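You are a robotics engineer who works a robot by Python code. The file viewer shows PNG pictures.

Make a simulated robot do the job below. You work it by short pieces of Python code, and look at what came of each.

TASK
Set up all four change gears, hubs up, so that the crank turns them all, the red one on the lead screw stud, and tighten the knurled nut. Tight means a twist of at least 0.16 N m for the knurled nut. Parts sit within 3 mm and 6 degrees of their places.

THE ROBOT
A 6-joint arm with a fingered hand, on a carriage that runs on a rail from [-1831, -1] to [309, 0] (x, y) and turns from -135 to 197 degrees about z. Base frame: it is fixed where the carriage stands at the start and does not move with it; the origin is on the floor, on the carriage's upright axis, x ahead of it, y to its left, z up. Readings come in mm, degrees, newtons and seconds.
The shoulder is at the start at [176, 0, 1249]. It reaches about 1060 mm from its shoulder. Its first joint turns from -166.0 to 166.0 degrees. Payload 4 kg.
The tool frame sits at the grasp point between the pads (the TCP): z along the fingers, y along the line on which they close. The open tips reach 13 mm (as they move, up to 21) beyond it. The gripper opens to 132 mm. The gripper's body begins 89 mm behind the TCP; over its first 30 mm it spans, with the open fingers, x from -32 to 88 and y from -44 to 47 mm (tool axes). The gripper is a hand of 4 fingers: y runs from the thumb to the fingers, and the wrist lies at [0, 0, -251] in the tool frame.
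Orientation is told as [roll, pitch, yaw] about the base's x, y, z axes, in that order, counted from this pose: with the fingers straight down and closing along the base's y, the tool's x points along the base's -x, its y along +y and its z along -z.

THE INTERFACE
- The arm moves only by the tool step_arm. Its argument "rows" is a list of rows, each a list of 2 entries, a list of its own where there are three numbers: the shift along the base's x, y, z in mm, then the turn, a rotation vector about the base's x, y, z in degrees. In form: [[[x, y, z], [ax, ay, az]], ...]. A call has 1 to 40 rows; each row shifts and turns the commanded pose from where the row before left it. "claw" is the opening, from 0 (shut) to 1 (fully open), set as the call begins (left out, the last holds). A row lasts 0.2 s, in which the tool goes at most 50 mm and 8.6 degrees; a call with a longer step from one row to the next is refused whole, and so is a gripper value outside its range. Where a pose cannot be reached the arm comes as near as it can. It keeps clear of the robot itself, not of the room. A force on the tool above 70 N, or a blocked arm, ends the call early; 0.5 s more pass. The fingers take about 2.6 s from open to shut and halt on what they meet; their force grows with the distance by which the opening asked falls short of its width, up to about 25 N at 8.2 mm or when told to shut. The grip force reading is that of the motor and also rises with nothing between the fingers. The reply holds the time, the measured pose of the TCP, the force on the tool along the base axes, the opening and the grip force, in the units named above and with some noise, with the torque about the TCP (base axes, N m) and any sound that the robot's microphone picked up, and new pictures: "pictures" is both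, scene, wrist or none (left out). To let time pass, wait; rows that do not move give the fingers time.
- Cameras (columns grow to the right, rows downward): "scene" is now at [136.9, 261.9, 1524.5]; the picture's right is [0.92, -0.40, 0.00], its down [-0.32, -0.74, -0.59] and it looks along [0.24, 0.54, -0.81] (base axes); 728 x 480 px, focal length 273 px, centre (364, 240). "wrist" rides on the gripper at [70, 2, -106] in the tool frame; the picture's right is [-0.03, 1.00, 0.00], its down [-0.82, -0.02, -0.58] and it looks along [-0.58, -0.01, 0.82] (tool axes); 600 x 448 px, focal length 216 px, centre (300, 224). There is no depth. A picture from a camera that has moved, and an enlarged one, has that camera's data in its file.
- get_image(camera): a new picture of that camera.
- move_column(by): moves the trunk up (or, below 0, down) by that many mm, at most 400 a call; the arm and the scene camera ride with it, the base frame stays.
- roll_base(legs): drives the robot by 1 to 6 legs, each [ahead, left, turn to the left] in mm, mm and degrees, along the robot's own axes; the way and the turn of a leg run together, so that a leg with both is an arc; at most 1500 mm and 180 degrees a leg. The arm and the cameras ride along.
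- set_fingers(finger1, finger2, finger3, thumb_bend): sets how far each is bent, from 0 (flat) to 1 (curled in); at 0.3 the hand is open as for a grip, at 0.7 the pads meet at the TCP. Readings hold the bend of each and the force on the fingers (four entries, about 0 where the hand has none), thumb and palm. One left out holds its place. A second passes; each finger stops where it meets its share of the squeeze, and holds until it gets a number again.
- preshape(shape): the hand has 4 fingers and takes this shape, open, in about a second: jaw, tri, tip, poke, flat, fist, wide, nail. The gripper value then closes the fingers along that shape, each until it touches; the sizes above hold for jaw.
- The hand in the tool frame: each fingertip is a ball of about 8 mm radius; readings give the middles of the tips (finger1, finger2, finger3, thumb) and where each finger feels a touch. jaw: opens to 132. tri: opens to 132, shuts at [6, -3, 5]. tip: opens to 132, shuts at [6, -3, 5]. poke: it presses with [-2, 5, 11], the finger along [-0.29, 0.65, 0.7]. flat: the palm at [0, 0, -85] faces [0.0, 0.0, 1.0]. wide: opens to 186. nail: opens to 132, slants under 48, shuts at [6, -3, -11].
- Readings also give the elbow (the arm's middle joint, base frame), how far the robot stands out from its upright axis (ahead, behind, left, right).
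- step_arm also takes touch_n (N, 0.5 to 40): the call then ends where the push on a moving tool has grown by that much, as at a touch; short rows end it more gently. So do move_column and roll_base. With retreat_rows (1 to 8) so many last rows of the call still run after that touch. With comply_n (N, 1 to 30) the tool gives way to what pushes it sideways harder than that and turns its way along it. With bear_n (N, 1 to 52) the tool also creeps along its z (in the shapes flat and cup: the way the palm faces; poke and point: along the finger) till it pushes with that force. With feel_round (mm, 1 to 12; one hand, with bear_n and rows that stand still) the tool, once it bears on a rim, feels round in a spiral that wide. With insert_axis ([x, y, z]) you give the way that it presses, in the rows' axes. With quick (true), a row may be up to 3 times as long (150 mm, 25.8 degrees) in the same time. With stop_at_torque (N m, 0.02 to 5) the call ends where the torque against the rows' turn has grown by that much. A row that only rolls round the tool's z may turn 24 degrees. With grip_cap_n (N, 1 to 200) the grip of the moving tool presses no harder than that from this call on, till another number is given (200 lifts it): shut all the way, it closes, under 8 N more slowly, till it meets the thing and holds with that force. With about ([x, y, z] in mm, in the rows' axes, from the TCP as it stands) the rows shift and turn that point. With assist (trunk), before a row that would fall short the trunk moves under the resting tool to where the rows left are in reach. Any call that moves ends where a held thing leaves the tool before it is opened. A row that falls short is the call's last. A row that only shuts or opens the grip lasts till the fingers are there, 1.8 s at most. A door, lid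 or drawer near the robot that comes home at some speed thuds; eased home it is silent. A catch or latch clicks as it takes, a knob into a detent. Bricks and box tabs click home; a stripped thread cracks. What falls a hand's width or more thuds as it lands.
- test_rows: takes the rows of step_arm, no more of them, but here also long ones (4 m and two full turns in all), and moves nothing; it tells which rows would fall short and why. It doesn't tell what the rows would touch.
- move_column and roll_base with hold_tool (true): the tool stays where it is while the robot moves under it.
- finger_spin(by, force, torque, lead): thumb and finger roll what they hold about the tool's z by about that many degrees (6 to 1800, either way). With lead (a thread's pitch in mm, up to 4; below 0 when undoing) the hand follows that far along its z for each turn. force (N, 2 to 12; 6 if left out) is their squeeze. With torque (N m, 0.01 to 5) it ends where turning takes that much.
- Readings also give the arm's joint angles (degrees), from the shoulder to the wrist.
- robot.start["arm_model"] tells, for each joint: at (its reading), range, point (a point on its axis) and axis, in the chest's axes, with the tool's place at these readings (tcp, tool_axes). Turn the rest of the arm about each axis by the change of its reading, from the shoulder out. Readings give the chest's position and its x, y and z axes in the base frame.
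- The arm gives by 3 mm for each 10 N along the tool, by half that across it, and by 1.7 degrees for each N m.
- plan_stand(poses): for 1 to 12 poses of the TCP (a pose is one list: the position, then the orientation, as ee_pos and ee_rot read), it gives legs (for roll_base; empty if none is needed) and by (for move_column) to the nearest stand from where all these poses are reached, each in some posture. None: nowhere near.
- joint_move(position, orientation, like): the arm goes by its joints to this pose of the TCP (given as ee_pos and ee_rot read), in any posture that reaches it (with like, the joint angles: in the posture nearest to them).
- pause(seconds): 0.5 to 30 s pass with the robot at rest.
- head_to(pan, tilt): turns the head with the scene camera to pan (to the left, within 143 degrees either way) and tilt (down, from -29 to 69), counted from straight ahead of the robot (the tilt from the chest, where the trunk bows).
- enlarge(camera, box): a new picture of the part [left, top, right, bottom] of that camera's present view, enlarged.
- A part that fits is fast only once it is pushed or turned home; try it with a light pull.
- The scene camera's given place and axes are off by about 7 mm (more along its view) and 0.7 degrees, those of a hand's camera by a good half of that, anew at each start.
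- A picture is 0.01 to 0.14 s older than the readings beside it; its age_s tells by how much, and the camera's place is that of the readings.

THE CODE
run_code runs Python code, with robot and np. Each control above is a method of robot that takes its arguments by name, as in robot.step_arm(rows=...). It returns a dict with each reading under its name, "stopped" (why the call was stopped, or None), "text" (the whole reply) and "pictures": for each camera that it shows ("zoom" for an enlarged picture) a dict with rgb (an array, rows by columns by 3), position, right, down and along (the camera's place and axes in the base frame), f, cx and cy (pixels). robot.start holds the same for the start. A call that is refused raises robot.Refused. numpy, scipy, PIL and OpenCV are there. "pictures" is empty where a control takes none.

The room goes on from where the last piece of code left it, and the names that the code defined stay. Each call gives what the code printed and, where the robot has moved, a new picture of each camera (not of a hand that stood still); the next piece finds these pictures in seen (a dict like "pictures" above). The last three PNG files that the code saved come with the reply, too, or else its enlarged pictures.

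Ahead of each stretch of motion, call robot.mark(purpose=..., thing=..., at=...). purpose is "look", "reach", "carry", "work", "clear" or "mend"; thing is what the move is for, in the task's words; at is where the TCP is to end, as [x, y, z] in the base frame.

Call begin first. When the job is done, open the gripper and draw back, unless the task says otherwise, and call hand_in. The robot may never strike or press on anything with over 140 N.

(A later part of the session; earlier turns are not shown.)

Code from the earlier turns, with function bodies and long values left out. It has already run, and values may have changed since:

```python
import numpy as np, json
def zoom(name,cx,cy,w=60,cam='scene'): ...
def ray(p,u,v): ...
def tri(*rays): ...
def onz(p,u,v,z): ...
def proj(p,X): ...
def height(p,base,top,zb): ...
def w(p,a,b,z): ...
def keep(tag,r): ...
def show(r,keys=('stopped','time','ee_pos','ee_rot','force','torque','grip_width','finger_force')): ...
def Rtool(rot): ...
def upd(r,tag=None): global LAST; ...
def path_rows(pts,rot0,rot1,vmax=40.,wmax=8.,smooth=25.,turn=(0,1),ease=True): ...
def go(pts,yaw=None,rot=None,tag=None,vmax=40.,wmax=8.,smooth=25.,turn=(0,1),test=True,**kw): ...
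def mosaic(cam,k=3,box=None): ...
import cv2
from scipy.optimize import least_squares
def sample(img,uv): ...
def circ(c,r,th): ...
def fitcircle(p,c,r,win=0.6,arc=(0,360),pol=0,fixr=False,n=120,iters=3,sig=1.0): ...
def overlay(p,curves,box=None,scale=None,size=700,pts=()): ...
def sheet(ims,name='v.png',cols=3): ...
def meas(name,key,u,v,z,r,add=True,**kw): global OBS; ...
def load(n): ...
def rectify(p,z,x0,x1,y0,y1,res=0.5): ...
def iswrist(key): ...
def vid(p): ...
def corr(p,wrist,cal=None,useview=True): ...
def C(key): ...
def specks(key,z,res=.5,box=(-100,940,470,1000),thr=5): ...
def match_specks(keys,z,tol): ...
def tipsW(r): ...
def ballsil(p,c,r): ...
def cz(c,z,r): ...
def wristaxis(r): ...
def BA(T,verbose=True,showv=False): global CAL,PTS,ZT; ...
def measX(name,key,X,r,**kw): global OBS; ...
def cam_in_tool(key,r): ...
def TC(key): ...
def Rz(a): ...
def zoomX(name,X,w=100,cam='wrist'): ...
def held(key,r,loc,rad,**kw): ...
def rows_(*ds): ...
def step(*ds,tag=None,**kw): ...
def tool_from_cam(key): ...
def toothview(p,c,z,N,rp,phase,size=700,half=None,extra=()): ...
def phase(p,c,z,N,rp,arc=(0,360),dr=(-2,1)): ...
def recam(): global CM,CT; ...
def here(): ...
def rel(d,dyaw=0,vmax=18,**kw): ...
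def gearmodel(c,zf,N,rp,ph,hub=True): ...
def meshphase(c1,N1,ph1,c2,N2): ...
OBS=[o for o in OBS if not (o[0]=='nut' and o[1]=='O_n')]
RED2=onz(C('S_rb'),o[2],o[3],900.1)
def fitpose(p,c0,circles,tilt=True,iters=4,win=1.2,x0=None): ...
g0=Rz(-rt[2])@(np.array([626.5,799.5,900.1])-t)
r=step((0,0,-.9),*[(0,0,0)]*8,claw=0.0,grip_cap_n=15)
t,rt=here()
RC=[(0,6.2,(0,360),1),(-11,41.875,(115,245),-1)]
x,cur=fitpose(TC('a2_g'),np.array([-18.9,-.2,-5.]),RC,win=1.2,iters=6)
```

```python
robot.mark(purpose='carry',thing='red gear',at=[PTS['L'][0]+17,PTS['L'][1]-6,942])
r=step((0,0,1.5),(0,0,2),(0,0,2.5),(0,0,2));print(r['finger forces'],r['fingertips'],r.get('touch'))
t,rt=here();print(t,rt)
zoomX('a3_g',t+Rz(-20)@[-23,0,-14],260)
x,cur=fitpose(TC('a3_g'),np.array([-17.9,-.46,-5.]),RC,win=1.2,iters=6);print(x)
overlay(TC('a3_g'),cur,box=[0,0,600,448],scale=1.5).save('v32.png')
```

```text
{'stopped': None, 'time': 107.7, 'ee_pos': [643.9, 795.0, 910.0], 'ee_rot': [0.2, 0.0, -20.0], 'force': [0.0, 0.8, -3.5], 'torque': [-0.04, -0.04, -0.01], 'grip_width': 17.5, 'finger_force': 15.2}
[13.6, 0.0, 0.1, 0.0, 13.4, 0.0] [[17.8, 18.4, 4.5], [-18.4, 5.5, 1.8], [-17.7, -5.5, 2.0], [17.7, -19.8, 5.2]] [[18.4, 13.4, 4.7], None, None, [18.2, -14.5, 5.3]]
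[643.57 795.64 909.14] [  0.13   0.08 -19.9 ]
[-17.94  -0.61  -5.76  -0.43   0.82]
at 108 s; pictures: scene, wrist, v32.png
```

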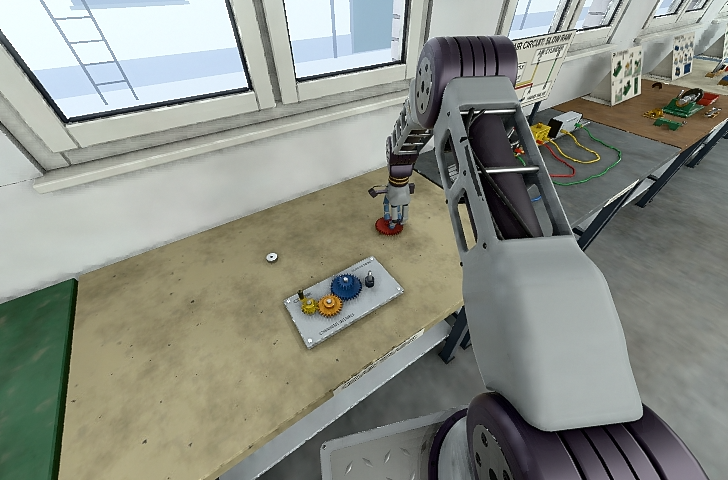

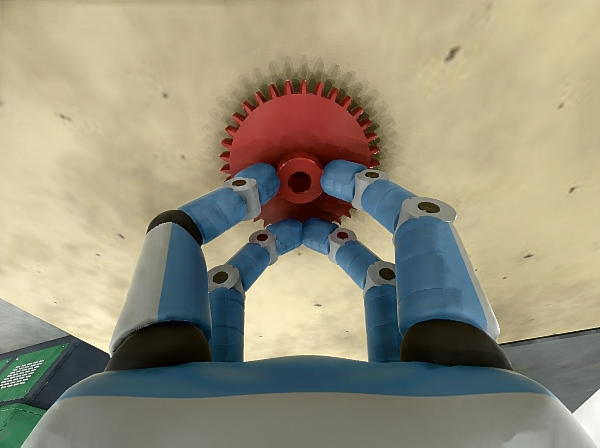

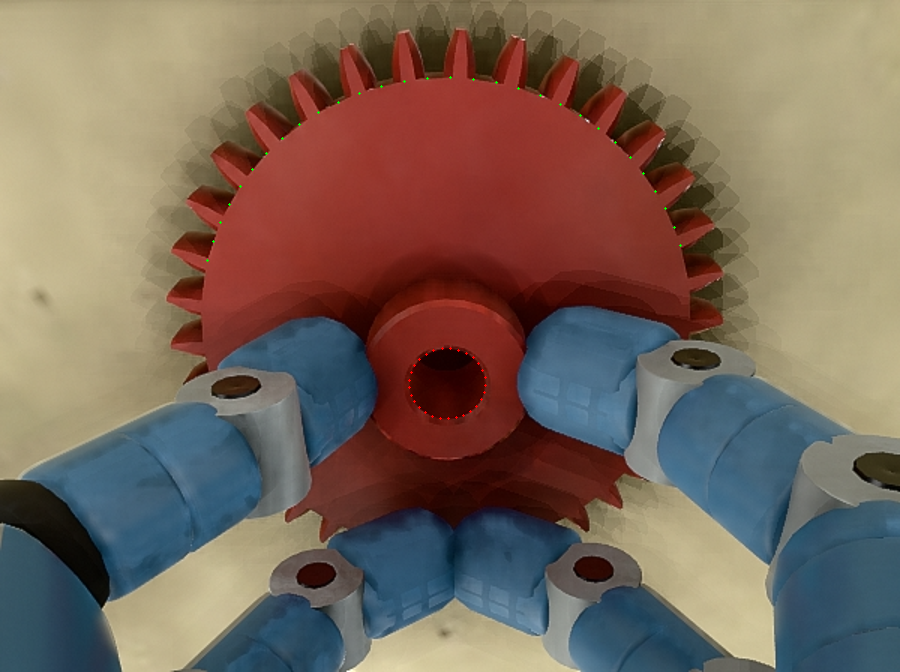

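```python
r=robot.pause(seconds=1.0);upd(r);print(r['mean force'],r['finger_force'],r['finger forces'],r['fingertips'],r.get('touch'))
zoomX('a4_g',t+Rz(-20)@[-23,0,-14],260)
x,cur=fitpose(TC('a4_g'),np.array([-17.9,-.6,-5.8]),RC,win=1.2,iters=6);print(x)
overlay(TC('a4_g'),cur,box=[0,0,600,448],scale=1.5).save('v33.png')
```

```text
[-0.16, -0.28, -4.26] 14.9 [13.6, 0.0, 0.0, 0.0, 13.5, 0.0] [[17.8, 18.4, 4.5], [-18.4, 5.5, 1.8], [-17.7, -5.5, 2.0], [17.7, -19.8, 5.2]] [[19.4, 13.3, 5.7], None, None, [18.3, -13.7, 4.8]]
[-17.99  -0.65  -5.69  -0.32   1.01]
at 109 s; pictures: scene, wrist, v33.png
```

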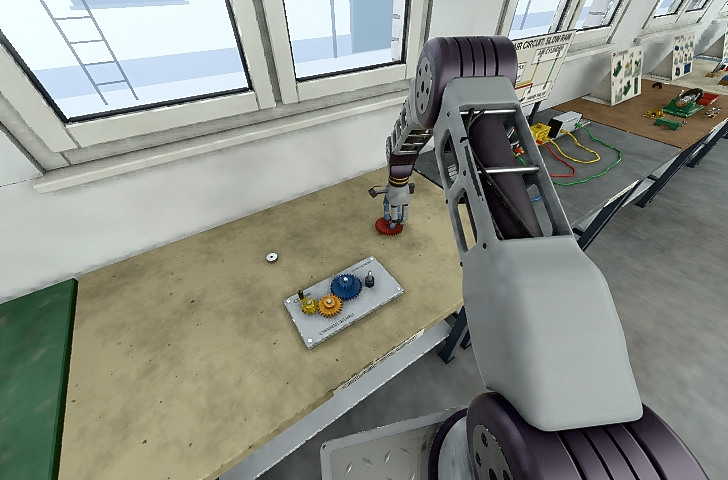

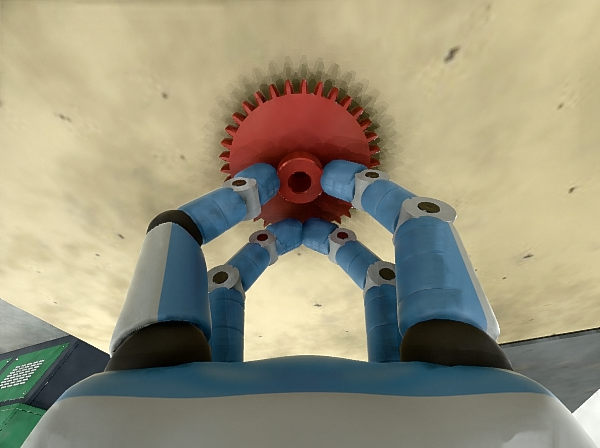

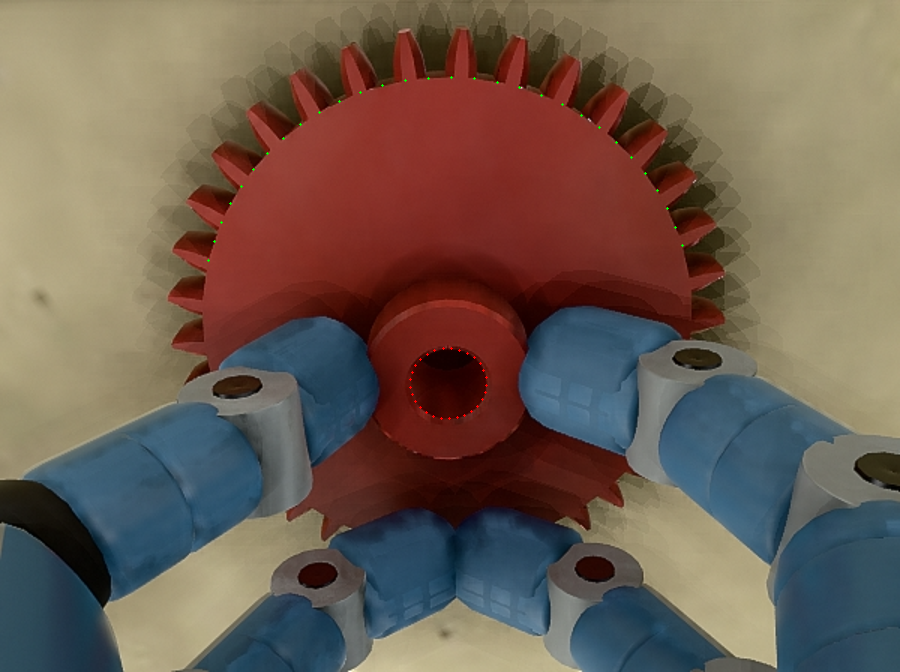

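```python
xR=x.copy();ph=phase(TC('a4_g'),xR[:3],xR[2]-11,36,45,arc=(140,220),dr=(-2.6,-1))
want=meshphase(PTS['S3'],16,-2.8,PTS['L'],36);t,rt=here()
dy=(want-(ph+rt[2])+5)%10-5;yaw=rt[2]+dy;print(ph,want,dy,yaw)
tgt=np.r_[(PTS['L']-Rz(yaw)@xR[:3])[:2],985];d=tgt-t
r=rel([(0,0,22),d*[.72,.72,0]+[0,0,d[2]+5],d],dyaw=dy,vmax=19,smooth=30);Rb=r
t,rt=here();print(t,rt,r['finger forces'])
zoomX('b_g',t+Rz(yaw)@[-23,0,-14],260);zoomX('b_S3',PTS['S3']+[5,0,-8],130);zoomX('b_s',PTS['L']+[-10,0,5],80,'scene')
x,cur=fitpose(TC('b_g'),xR[:3],RC,win=1.2,iters=6);print(x)
overlay(TC('b_g'),cur,box=[0,0,600,448],scale=1.5).save('v34.png')
```

```text
-3.6791122731751713 3.913271689782192 -2.506585852667456 -22.407616037042636
{'stopped': None, 'time': 112.6, 'ee_pos': [447.7, 626.7, 988.4], 'ee_rot': [0.2, 0.1, -22.5], 'force': [-0.1, 0.9, -4.7], 'torque': [-0.03, -0.09, 0.0], 'grip_width': 17.5, 'finger_force': 15.1}
[447.52 627.41 988.28] [  0.11   0.05 -22.47] [13.6, 0.0, 0.0, 0.1, 13.5, 0.0]
[-18.96  -0.68  -4.45  -0.14  -3.93]
at 113 s; pictures: scene, wrist, v34.png
```

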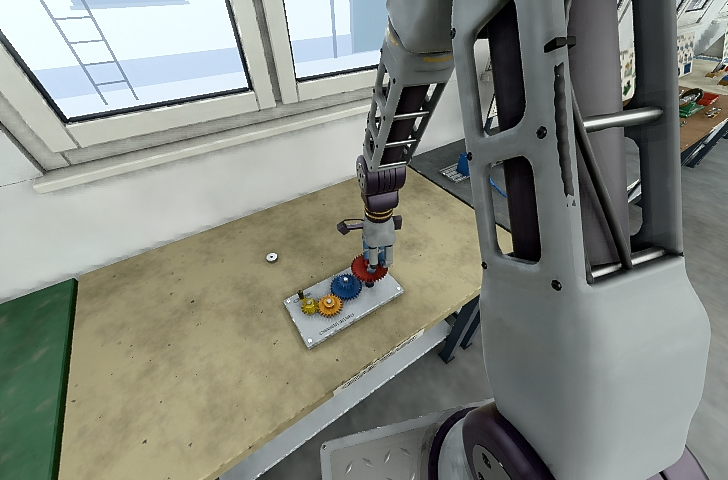

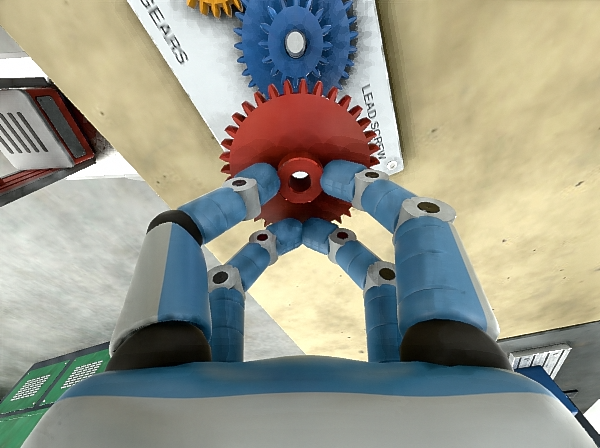

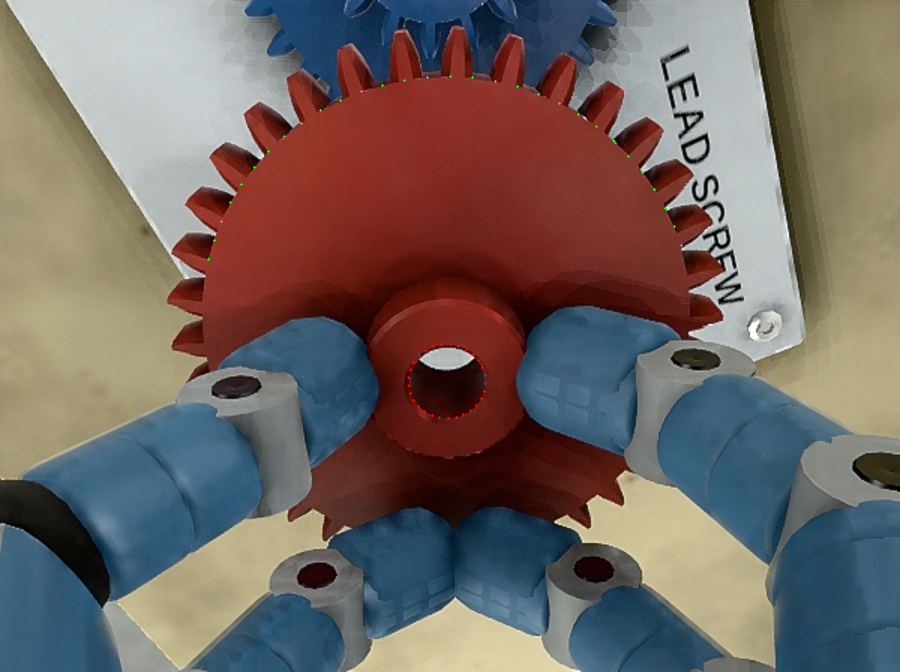

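```python
zoomX('b_b',t+Rz(yaw)@[-20,0,-8],100)
p=TC('b_b');x2,cur=fitpose(p,xR[:3],[(0,6.2,(0,360),0),(-20.3,6.2,(-45,45),-1),(0,14,(130,230),0)],win=.4,iters=4);print(x2)
a=overlay(p,cur,box=[100,50,500,400],scale=1.7)
c,Wd,im=held('b_b',Rb,xR[:3]+[-.3,0,.7],6.2,win=.4,arc=(-120,120),pol=1)
im2=measX('S3','b_S3',PTS['S3'],4.7,win=.5,pol=0)
ps=phase(C('b_S3'),PTS['S3'],925.7,16,20,arc=(-67.5,22.5),dr=(-2.6,-1));pr=phase(C('b_g'),Wd,Wd[2]-11,36,45,arc=(117.5,197.5),dr=(-2.6,-1))
print('to go',PTS['L']-Wd,'ps',ps,'pr',pr,'want',meshphase(PTS['S3'],16,ps,PTS['L'],36))
p=C('b_s');b=overlay(p,gearmodel(Wd,Wd[2]-11,36,45,pr)+[cz(PTS['S3'],935,4.7),cz(PTS['L'],917,13)],box=[100,0,680,480],scale=1.5)
sheet([a,toothview(C('b_S3'),PTS['S3'],925.7,16,20,ps,size=600),b,im2],'v35.png',cols=2)
```

```text
[-17.78  -0.62  -6.41  -0.39  -0.35]
b_b in hand [-18.42  -0.61  -4.99] r 6.127 e 0.017 base [430.26 633.9  983.3 ]
S3 b_S3 d [-0.19 -0.12  0.  ] r 4.68 e 0.014
to go [  0.92  -1.02 -32.68] ps -3.2184941415841317 pr 3.9763488570402945 want 4.099269086041801
at 113 s; pictures: v35.png
```

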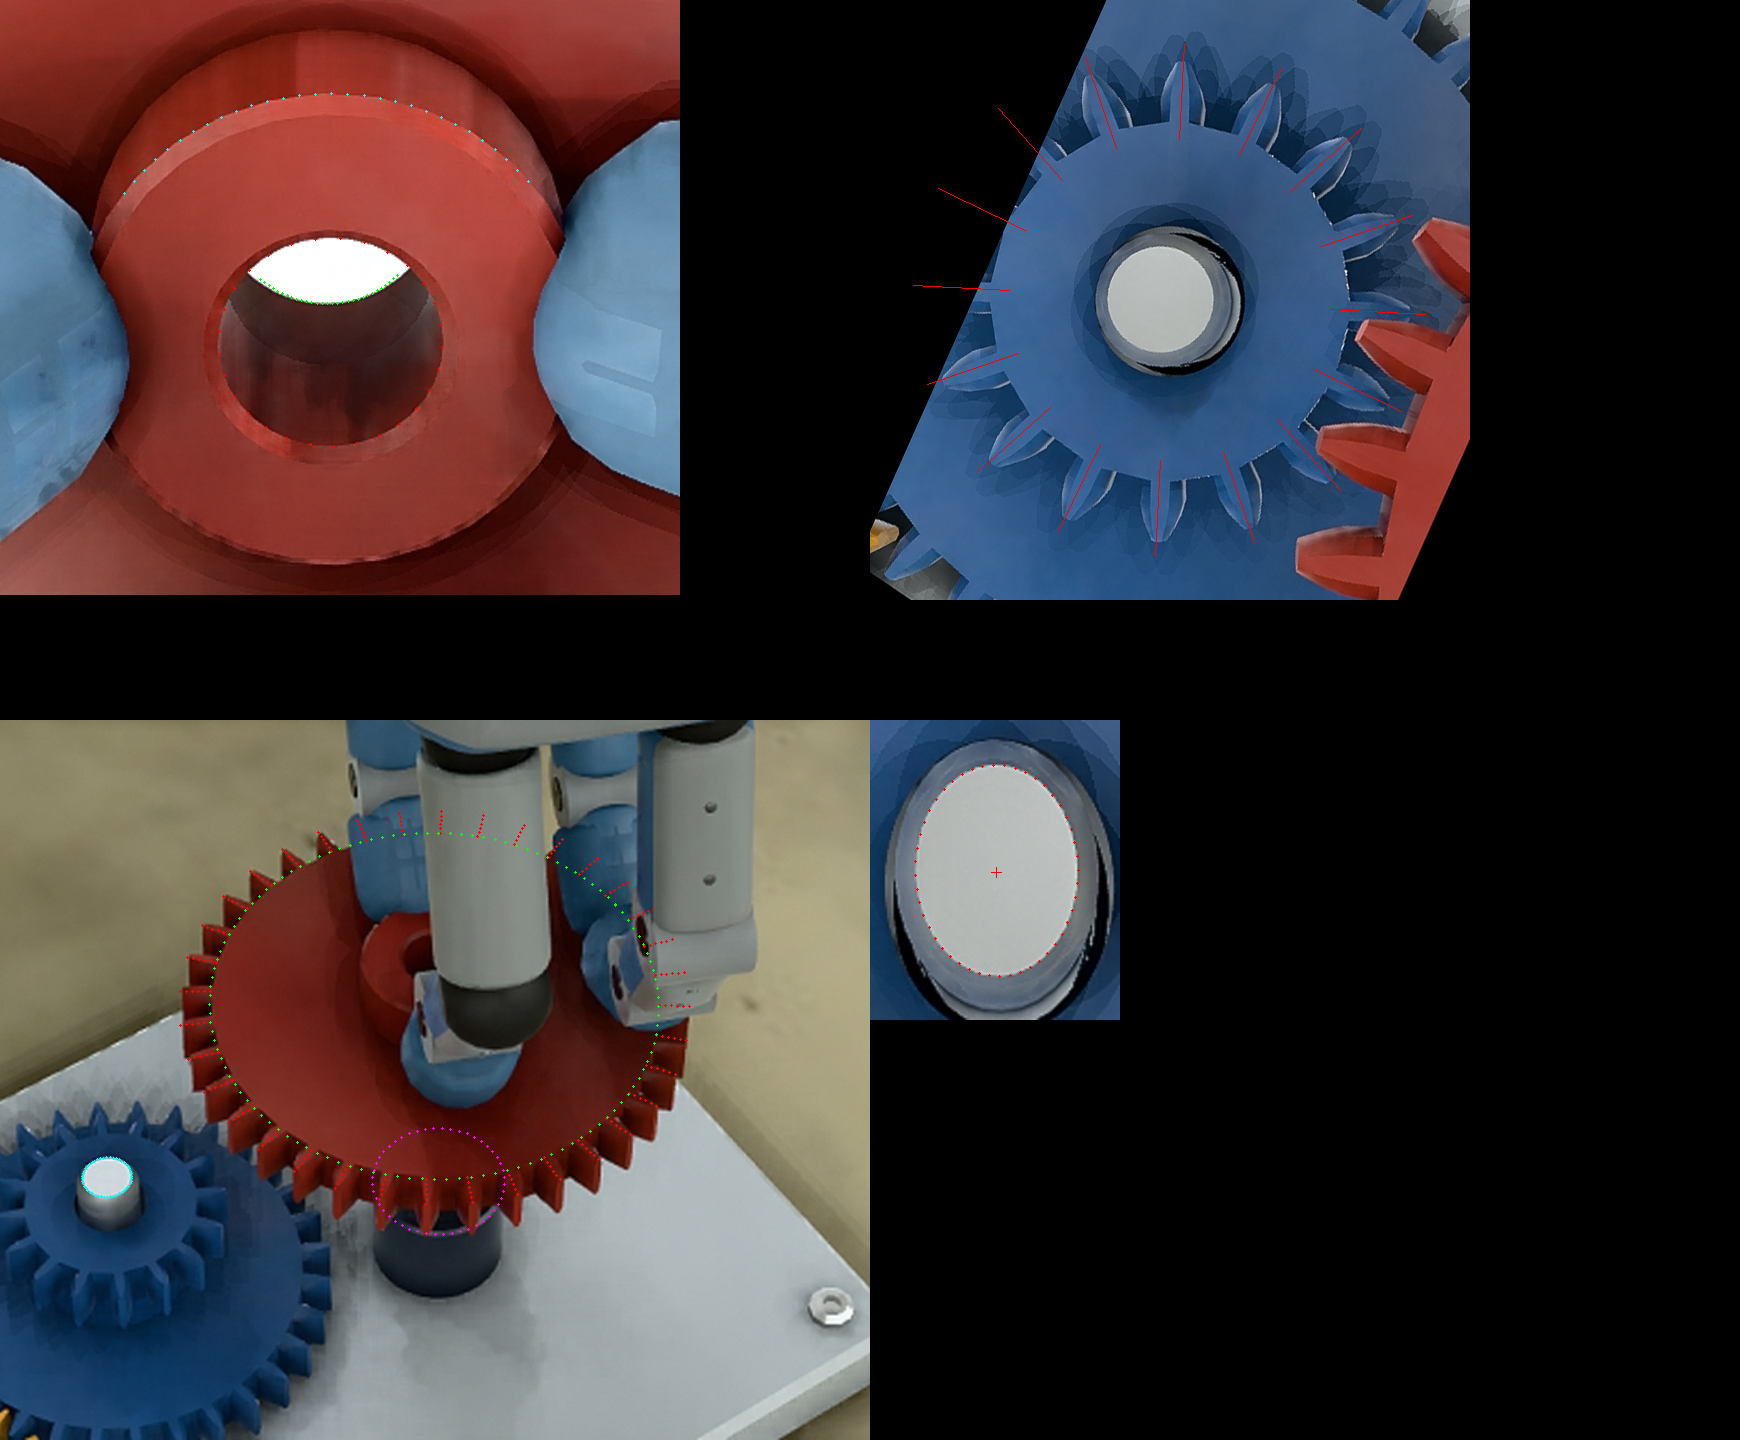

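```python
r=step((.4,-.7,-3),(.15,-.3,-4),(0,0,-4),(0,0,-4),(0,0,-4),(0,0,-3),(0,0,-3),(0,0,-4),(0,0,-4),(0,0,-3),(0,0,-3),(0,0,-2.5),(0,0,-2),(0,0,-1.5),(0,0,-1),(0,0,-1),(0,0,-1),(0,0,-1),(0,0,-1),touch_n=8);Rc=r
t,rt=here();print(t,rt,r['finger forces'])
zoomX('c_g',t+Rz(yaw)@[-40,0,-14],260);zoomX('c_s',PTS['L']+[-20,0,-25],80,'scene')
```

```text
{'stopped': "stopped in row 19: the force on the tool changed by as much as was asked; the commanded pose now lies on the row's line, as far along as the tool got", 'time': 116.8, 'ee_pos': [448.0, 627.0, 941.2], 'ee_rot': [0.1, 0.2, -22.5], 'force': [-1.3, -0.3, -1.0], 'torque': [-0.02, -0.01, -0.01], 'grip_width': 17.5, 'finger_force': 15.1}
[448.56 625.35 941.41] [  0.06   0.35 -22.46] [14.3, 0.1, 0.1, 0.1, 14.9, 0.1]
at 117 s; pictures: scene, wrist, 444_zoom.png, 446_zoom.png
```

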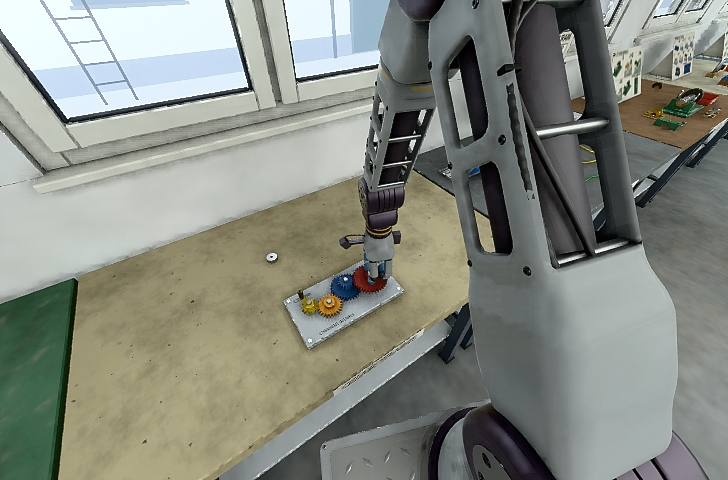

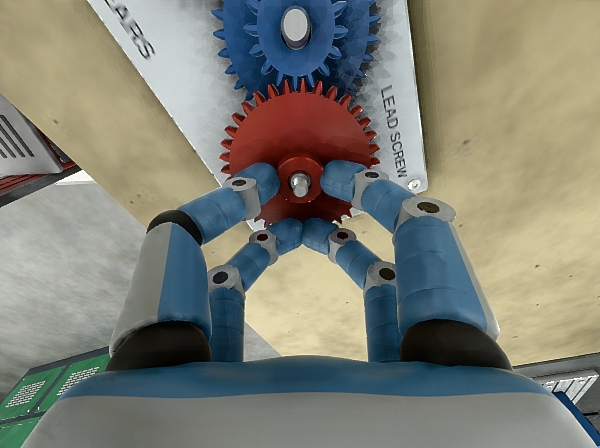

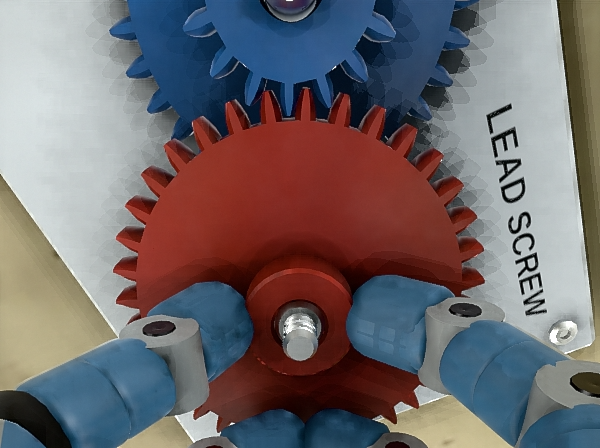

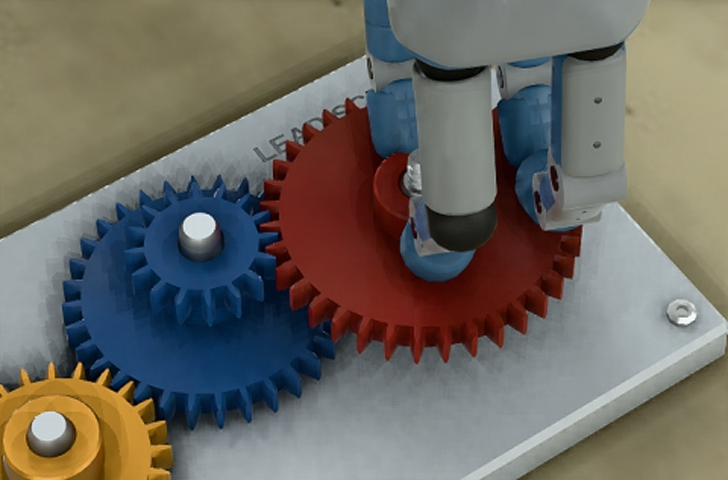

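```python
NUT=np.array([242.5,884.2,891.])
robot.mark(purpose='clear',thing='red gear',at=[448.5,625.4,975])
r=step((0,0,.3),(0,0,.5),claw=0.27);print(r['fingertips'],r['finger forces'])
robot.mark(purpose='reach',thing='knurled nut',at=[NUT[0],NUT[1],894])
t,rt=here()
r=rel([(0,0,42),np.r_[NUT[:2],958]-t+[18,-22,0],np.r_[NUT[:2],924]-t],dyaw=70-rt[2],vmax=32,smooth=18,turn=(.08,.95));Rd=r
t,rt=here();print(t,rt)
zoomX('d_n',NUT,100);zoomX('d_s',PTS['S3']+[-20,-10,-20],130,'scene')
```

```text
{'stopped': None, 'time': 118.7, 'ee_pos': [448.5, 624.2, 941.8], 'ee_rot': [0.2, 0.2, -22.5], 'force': [0.6, 0.1, -0.3], 'torque': [0.0, -0.04, 0.01], 'grip_width': 35.9, 'finger_force': 0.0}
[[17.5, 27.1, 4.9], [-18.1, 24.5, 5.1], [-17.5, -25.3, 5.3], [18.6, -25.9, 4.8]] [0.0, 0.0, 0.0, 0.1, 0.1, 0.1]
{'stopped': None, 'time': 122.2, 'ee_pos': [245.5, 885.1, 924.3], 'ee_rot': [0.2, 0.2, 70.1], 'force': [0.1, -0.1, 0.0], 'torque': [-0.03, 0.0, 0.01], 'grip_width': 35.7, 'finger_force': 0.0}
[245.34 884.77 924.81] [ 0.15  0.1  70.17]
at 122 s; pictures: scene, wrist, 453_zoom.png, 455_zoom.png
```

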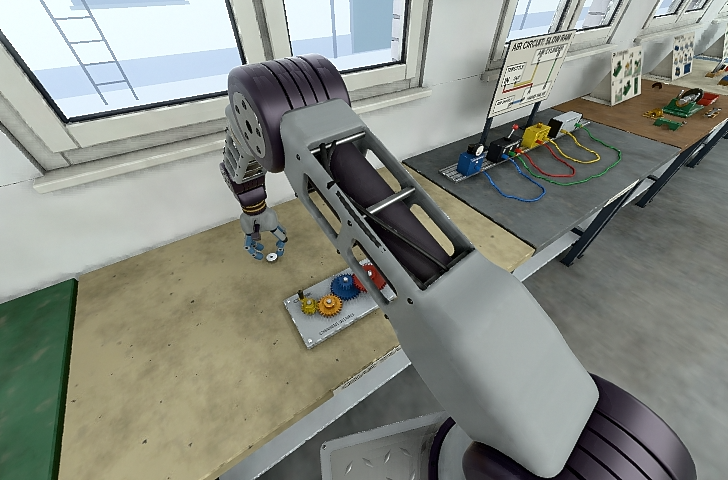

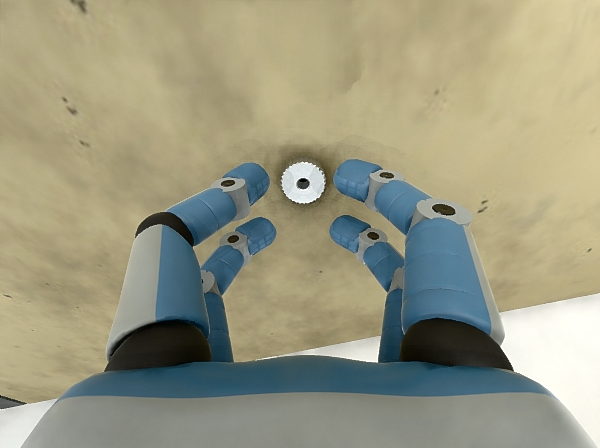

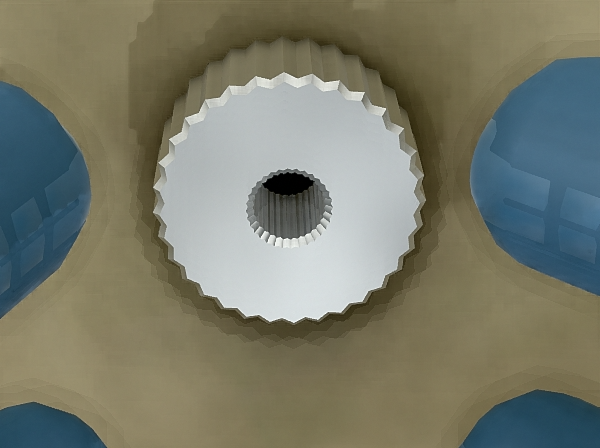

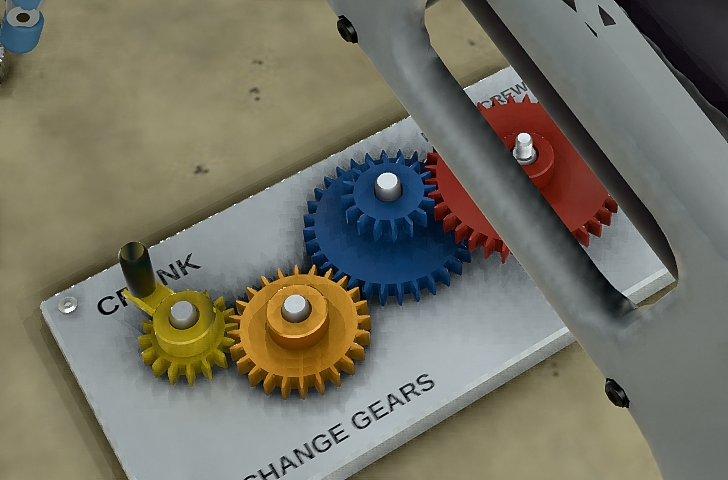

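```python
def fitring(p,c,r,win=1.2,arc=(0,360),pol=0,sig=2.0):
    """plain least squares, for the knurled (zigzag) edges"""
    c=np.array(c,float);th=np.radians(np.linspace(*arc,360,endpoint=False));img=cv2.GaussianBlur(p['rgb'].astype(np.float32),(0,0),sig)
    for it in range(3):
        ds=np.linspace(-win,win,61);I=sample(img,proj(p,np.stack([circ(c,r+d,th) for d in ds],1)));G=np.gradient(I,axis=1)
        g=np.linalg.norm(G,axis=2) if pol==0 else pol*G[...,2];rr=r+ds[g.argmax(1)]
        E=np.stack([c[0]+rr*np.cos(th),c[1]+rr*np.sin(th)],1)
        o=least_squares(lambda x:np.linalg.norm(E-x[:2],axis=1)-x[2],[c[0],c[1],r],loss='soft_l1',f_scale=.4);c[:2]=o.x[:2];r=o.x[2]
    return c,r
p=C('d_n');X=onz(p,289,209,891);c1,r1=fitring(p,X,14.3,pol=-1);c2,r2=fitring(p,X,4.6,win=.7,pol=1,arc=(160,340));print(X,c1,r1,c2,r2)
for k in ('O_sn','nut'): print(k,fitring(C(k),NUT,14.5,pol=-1))
uv=proj(p,c1);o=[o for o in OBS if o[0]=='nut'];print(tri(ray(p,*uv),*[ray(C(q[1]),q[2],q[3]) for q in o]))
overlay(p,[cz(c1,891,r1),cz(c1,890.2,15.2),cz(c1,879.8,15.2),cz(c1,891,4.7),cz(c1,879.8,4)],box=[100,0,500,380],scale=2).save('v36.png')
```

```text
[243.02 881.93 891.  ] [242.92 881.43 891.  ] 15.509489369971893 [243.13 882.4  891.  ] 5.120648694222726
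O_sn (array([242.36, 883.48, 891.  ]), np.float64(15.42746138368013))
nut (array([242.63, 883.58, 891.  ]), np.float64(15.441745842319945))
(array([241.91, 879.14, 896.2 ]), [0.22513970074575446, 0.19289214333440613, 0.04537373863572077])
at 122 s; pictures: v36.png
```

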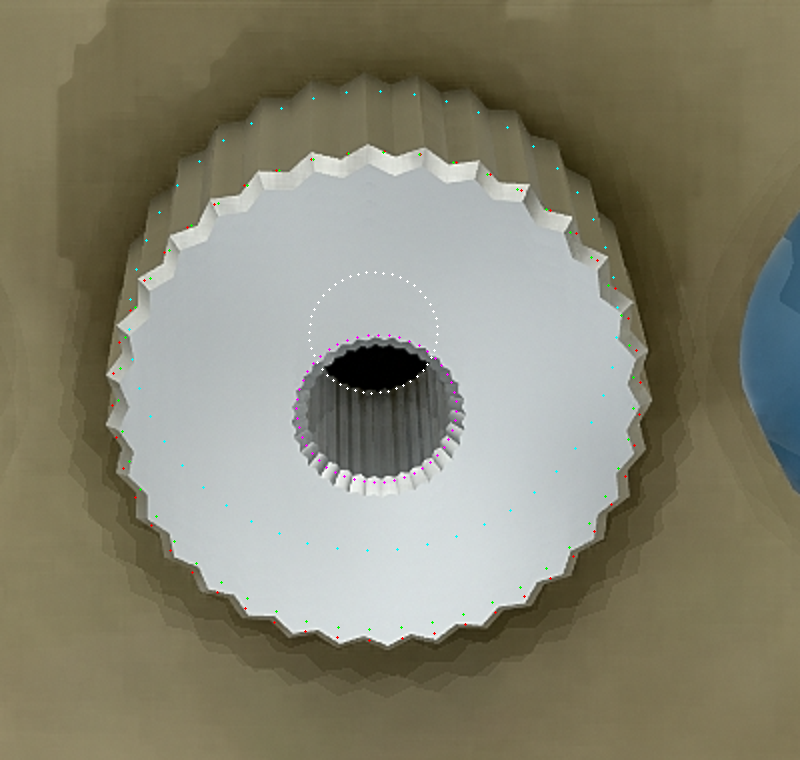

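```python
N2=np.array([243.05,882.1,891.]);t,rt=here()
G=np.r_[(N2-Rz(rt[2])@[-.4,-.5,0])[:2],894.5];d=G-t;print(d)
r=step((d[0]*.6,d[1]*.6,-6),(d[0]*.4,d[1]*.4,-10),(0,0,d[2]+16+6),claw=0.25)
t,rt=here();zoomX('e_n',N2,100)
p=C('e_n');c2,r2=fitring(p,N2,5.1,win=1.5,pol=1,arc=(160,340));c1,r1=fitring(p,N2,15.4,win=2.0,pol=-1);print(c1,r1,c2,r2,t)
overlay(p,[cz(c1,891,r1),cz(c2,891,r2)],box=[0,0,600,448],scale=1.3).save('v37.png')
```

```text
[ -2.62  -2.13 -30.31]
{'stopped': None, 'time': 123.2, 'ee_pos': [241.6, 883.9, 899.5], 'ee_rot': [0.2, 0.1, 70.1], 'force': [-0.2, 0.6, 0.2], 'torque': [0.01, 0.01, -0.01], 'grip_width': 33.2, 'finger_force': 0.0}
[242.38 883.51 891.  ] 15.415031848215046 [242.55 884.18 891.  ] 5.128568726819906 [241.17 885.52 899.81]
at 123 s; pictures: scene, wrist, v37.png
```

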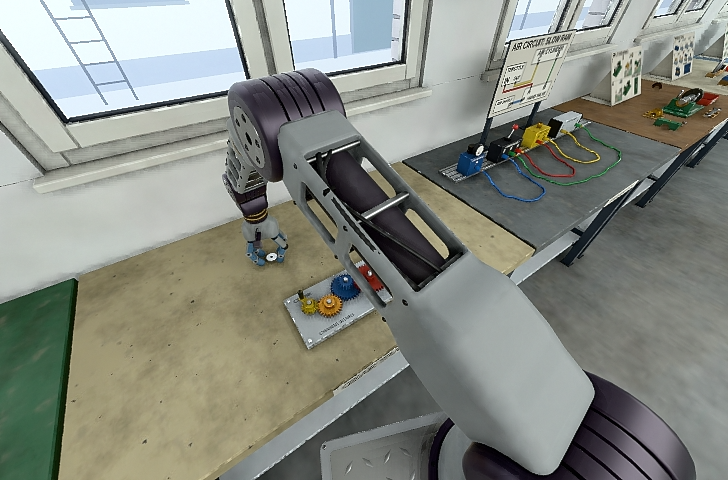

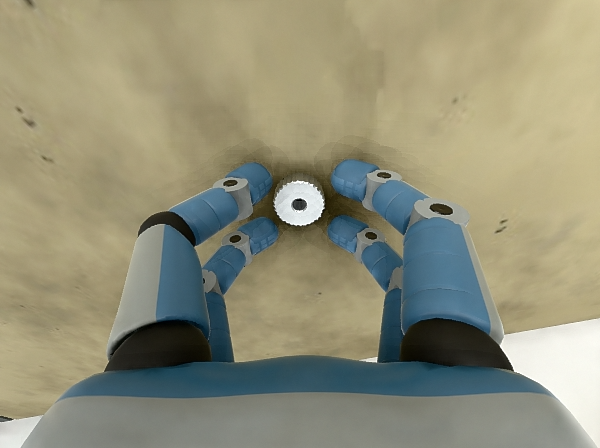

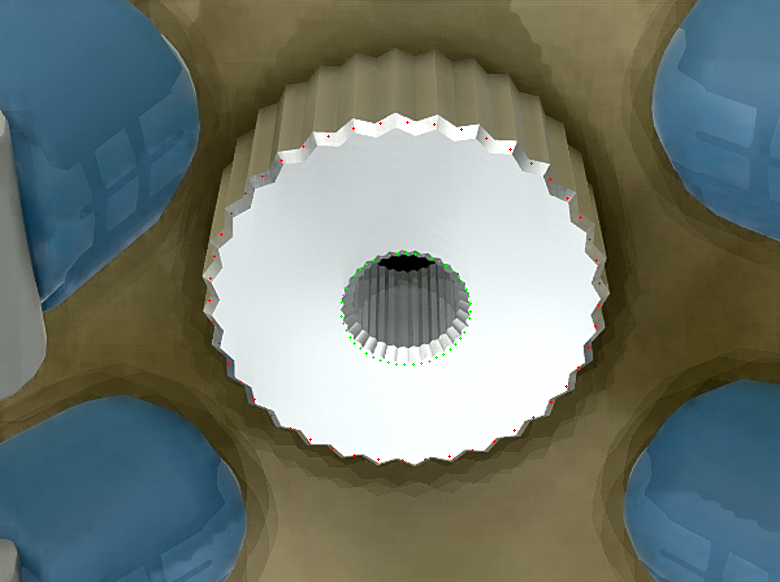

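```python
r=step((.6,-.55,-1.5),(.45,-.4,-1.5),*[(0,0,-1.1)]*6,touch_n=2.5);print(r['finger forces'],r.get('touch'),here())
zoomX('f_n',N2,100);t,rt=here()
c2,r2=fitring(TC('f_n'),[-.4,-.5,-4],5.1,win=1.5,pol=1,arc=(90,270));c1,r1=fitring(TC('f_n'),[-.4,-.5,-4],15.4,win=2.0,pol=-1);print(c1,r1,c2,r2)
if r['stopped'] and np.linalg.norm(c1[:2]-[-.9,-.5])<2.2:
    r=step((0,0,-.5),*[(0,0,0)]*7,claw=0.0,grip_cap_n=8);print(r['text'])
    zoomX('f1_n',N2,130)
```

```text
{'stopped': "stopped in row 7: the force on the tool changed by as much as was asked; the commanded pose now lies on the row's line, as far along as the tool got", 'time': 125.0, 'ee_pos': [242.3, 883.2, 894.9], 'ee_rot': [0.2, 0.1, 70.1], 'force': [0.2, 1.1, 1.4], 'torque': [0.0, 0.01, 0.03], 'grip_width': 33.1, 'finger_force': 0.1}
[0.7, 0.1, 0.0, 0.0, 0.0, 0.1] [[18.1, 23.8, 15.3], None, None, None] (array([243.4 , 881.98, 894.57]), array([ 0.18,  0.14, 70.04]))
[-0.53 -0.34 -4.  ] 15.473352880785036 [ 0.22 -0.26 -4.  ] 5.1307060518472705
{'stopped': None, 'time': 127.2, 'ee_pos': [243.2, 883.1, 893.4], 'ee_rot': [0.2, 0.2, 70.1], 'force': [0.9, -0.7, 1.3], 'torque': [0.0, 0.01, 0.03], 'grip_width': 8.3, 'finger_force': 6.1}
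time: 127.2
ee_pos: [243.2, 883.1, 893.4]
ee_rot: [0.2, 0.2, 70.1]
force: [0.9, -0.7, 1.3]
mean force: [0.31, 0.01, 1.95]
torque: [0.0, 0.01, 0.03]
grip_width: 8.3
finger_force: 6.1
shape: tri
bend: [0.69, 0.68, 0.68, 0.68]
finger forces: [6.6, 4.8, 5.7, 0.1, 4.9, 0.0]
fingertips: [[18.3, 9.7, 5.3], [-18.2, 11.6, 4.7], [-18.2, -10.8, 4.0], [19.2, -8.4, 3.9]]
touch: [[14.5, 7.0, 5.4], [-13.2, 8.9, 4.3], [-14.0, -8.0, 4.4], [14.0, -6.9, 5.6]]
joint angles: [-28.1, 62.1, 0.0, 71.6, 0.3, 46.3, -63.3]
elbow: [280.0, 586.2, 1377.1]
joints allow a turn about the tool's z of: [230.0, -110.0]
trunk travel left (down, up): [-527.0, 101.0]
robot x, y, heading: [252.8, -3.9, 69.0]
stands out: [882.0, 959.0, 2203.0, 315.0]
chest position: [326.8, 194.7, 1211.9]
chest axes: [[0.3611, 0.9325, 0.0], [-0.9325, 0.3611, 0.0], [0.0, 0.0, 1.0]]
head pan, tilt: [-11.9, 44.9]
at 127 s; pictures: scene, wrist, 466_zoom.png, 470_zoom.png
```

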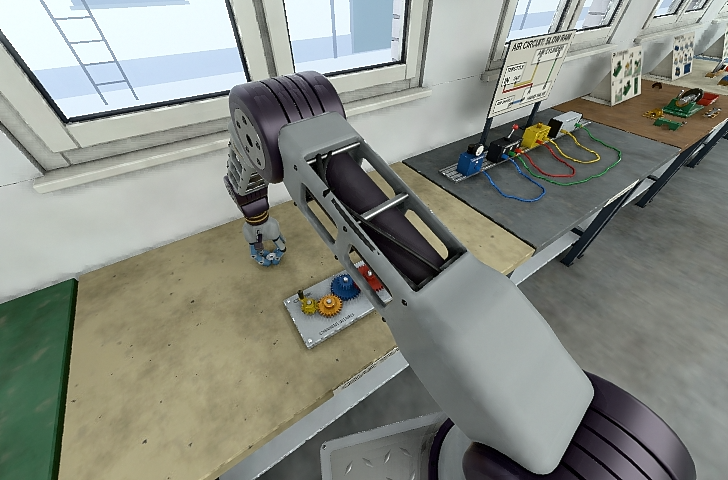

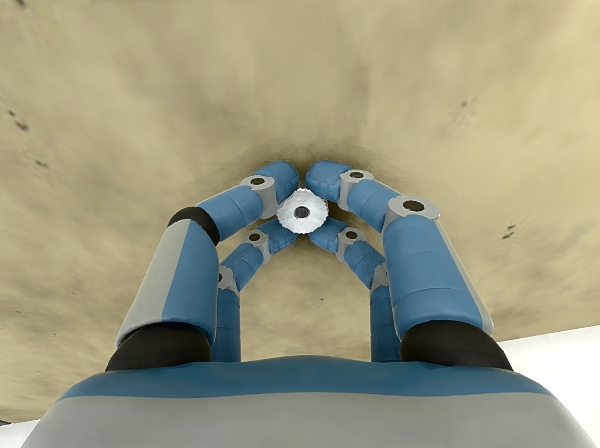

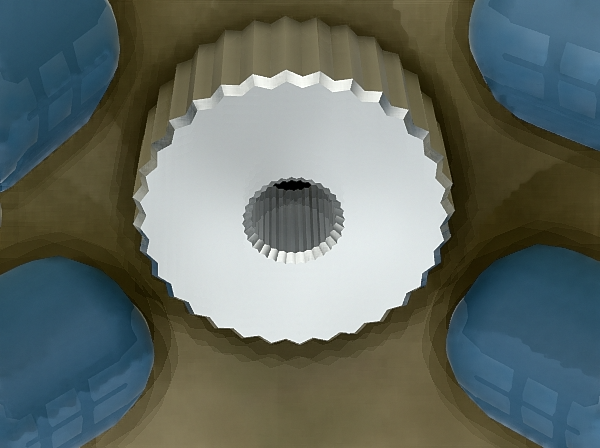

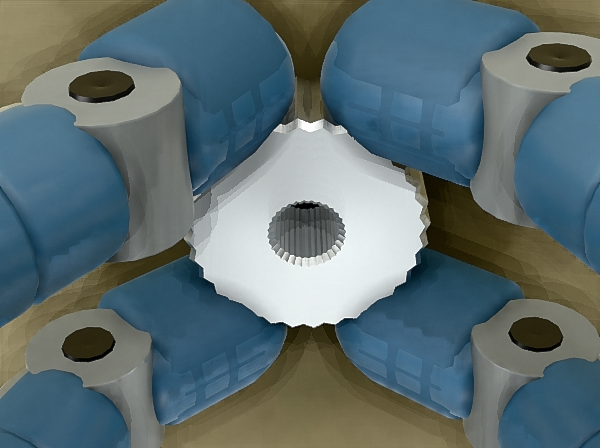

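```python
robot.mark(purpose='carry',thing='knurled nut',at=[PTS['L'][0],PTS['L'][1],964])
def nutfit(key,c0):
    c2,r2=fitring(TC(key),c0,5.1,win=1.2,pol=1,arc=(90,270));return c2,r2
print(nutfit('f1_n',[0,0,-3.5]))
r=step((0,0,2),(0,0,4),(0,0,6));print(r['finger forces'],r['fingertips'])
t,rt=here();zoomX('g_n',t+[0,0,-4],130);cN,rN=nutfit('g_n',[0,0,-3.5]);print(cN,rN)
```

```text
(array([ 1.51, -0.14, -3.5 ]), np.float64(5.10785090035312))
{'stopped': None, 'time': 128.3, 'ee_pos': [242.1, 882.8, 906.6], 'ee_rot': [0.2, 0.1, 70.1], 'force': [-0.1, -0.5, -0.4], 'torque': [0.01, 0.01, -0.02], 'grip_width': 7.2, 'finger_force': 7.7}
[6.4, 5.4, 6.3, 0.0, 5.6, 0.0] [[18.3, 9.7, 5.3], [-18.2, 11.6, 4.7], [-18.2, -10.8, 4.0], [19.2, -8.4, 3.9]]
[ 1.44 -0.19 -3.5 ] 5.122881095505428
at 128 s; pictures: scene, wrist, 475_zoom.png
```

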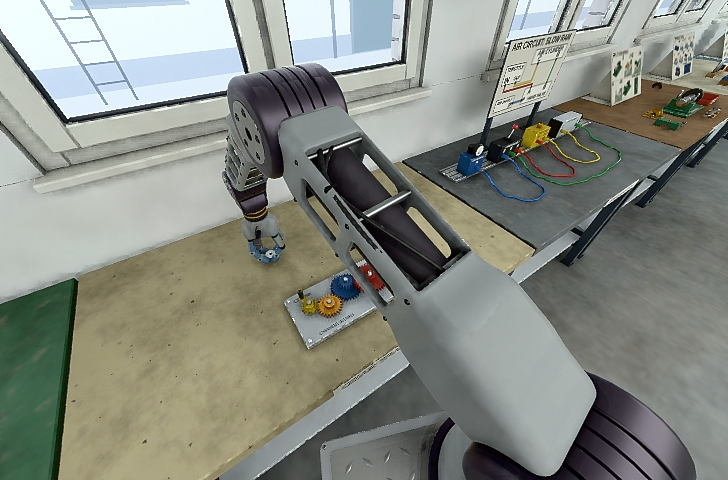

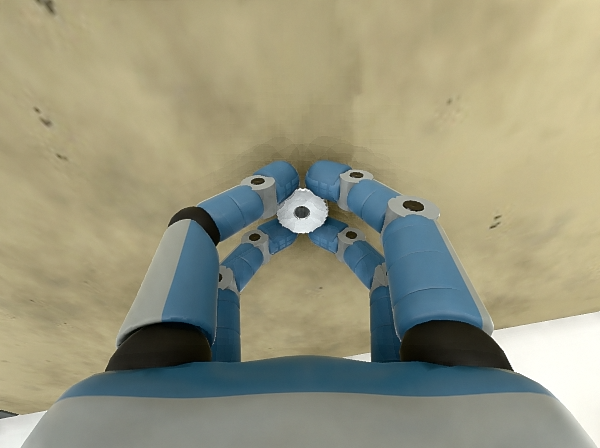

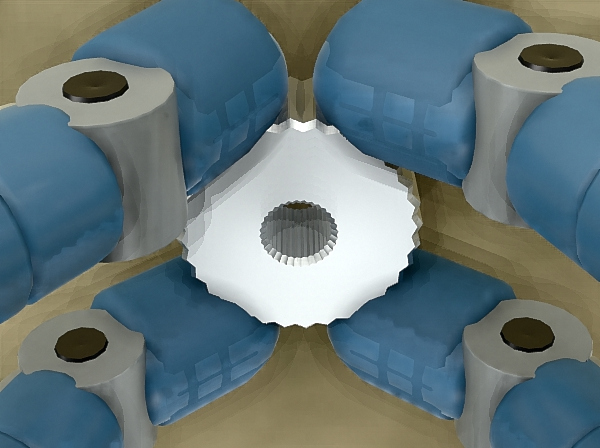

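```python
yaw=150;t,rt=here()
tgt=np.r_[(PTS['L']-Rz(yaw)@[1.0,-.2,0])[:2],972];d=tgt-t
rows=path_rows([np.zeros(3),(0,0,22),d*[.7,.7,0]+[0,0,d[2]+10],d+[0,0,9],d],[0,0,0],[0,0,yaw-rt[2]],vmax=28,smooth=25,turn=(.03,.95))
print(len(rows),robot.test_rows(rows=rows)['text'][:60])
r=robot.step_arm(rows=rows);upd(r);print(r['text']);Rh=r
t,rt=here();print(t,rt)
zoomX('h_n',t+[0,0,-4],110);zoomX('h_w',t+Rz(yaw)@[-20,0,-40],260);zoomX('h_s',PTS['L']+[0,0,3],60,'scene')
```

```text
14 every row is in reach
fingertips at the last pose, as now be
time: 131.6
ee_pos: [430.8, 632.3, 970.5]
ee_rot: [0.3, 0.3, 150.1]
force: [-0.3, -0.1, -0.9]
torque: [0.02, 0.03, 0.03]
grip_width: 6.8
finger_force: 7.9
shape: tri
bend: [0.7, 0.69, 0.69, 0.68]
finger forces: [8.4, 6.9, 8.5, 0.0, 6.8, 0.1]
fingertips: [[18.2, 9.1, 4.3], [-18.1, 11.1, 3.6], [-18.2, -10.8, 4.0], [19.2, -8.4, 3.9]]
touch: [[14.1, 5.8, 3.7], [-12.9, 7.9, 4.0], [-14.0, -8.5, 3.8], [14.5, -5.8, 4.0]]
joint angles: [-7.9, 32.3, 0.0, 123.7, -0.6, 24.3, -162.8]
elbow: [388.2, 446.6, 1549.2]
joints allow a turn about the tool's z of: [330.0, -10.0]
trunk travel left (down, up): [-527.0, 101.0]
robot x, y, heading: [252.8, -3.9, 69.0]
stands out: [710.0, 959.0, 2203.0, 315.0]
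chest position: [326.9, 194.8, 1211.8]
chest axes: [[0.3611, 0.9325, -0.0001], [-0.9325, 0.3611, 0.0], [0.0, 0.0001, 1.0]]
head pan, tilt: [-11.9, 44.9]
[431.31 631.78 970.46] [  0.19   0.3  149.95]
at 132 s; pictures: scene, wrist, 482_zoom.png, 484_zoom.png, 486_zoom.png
```

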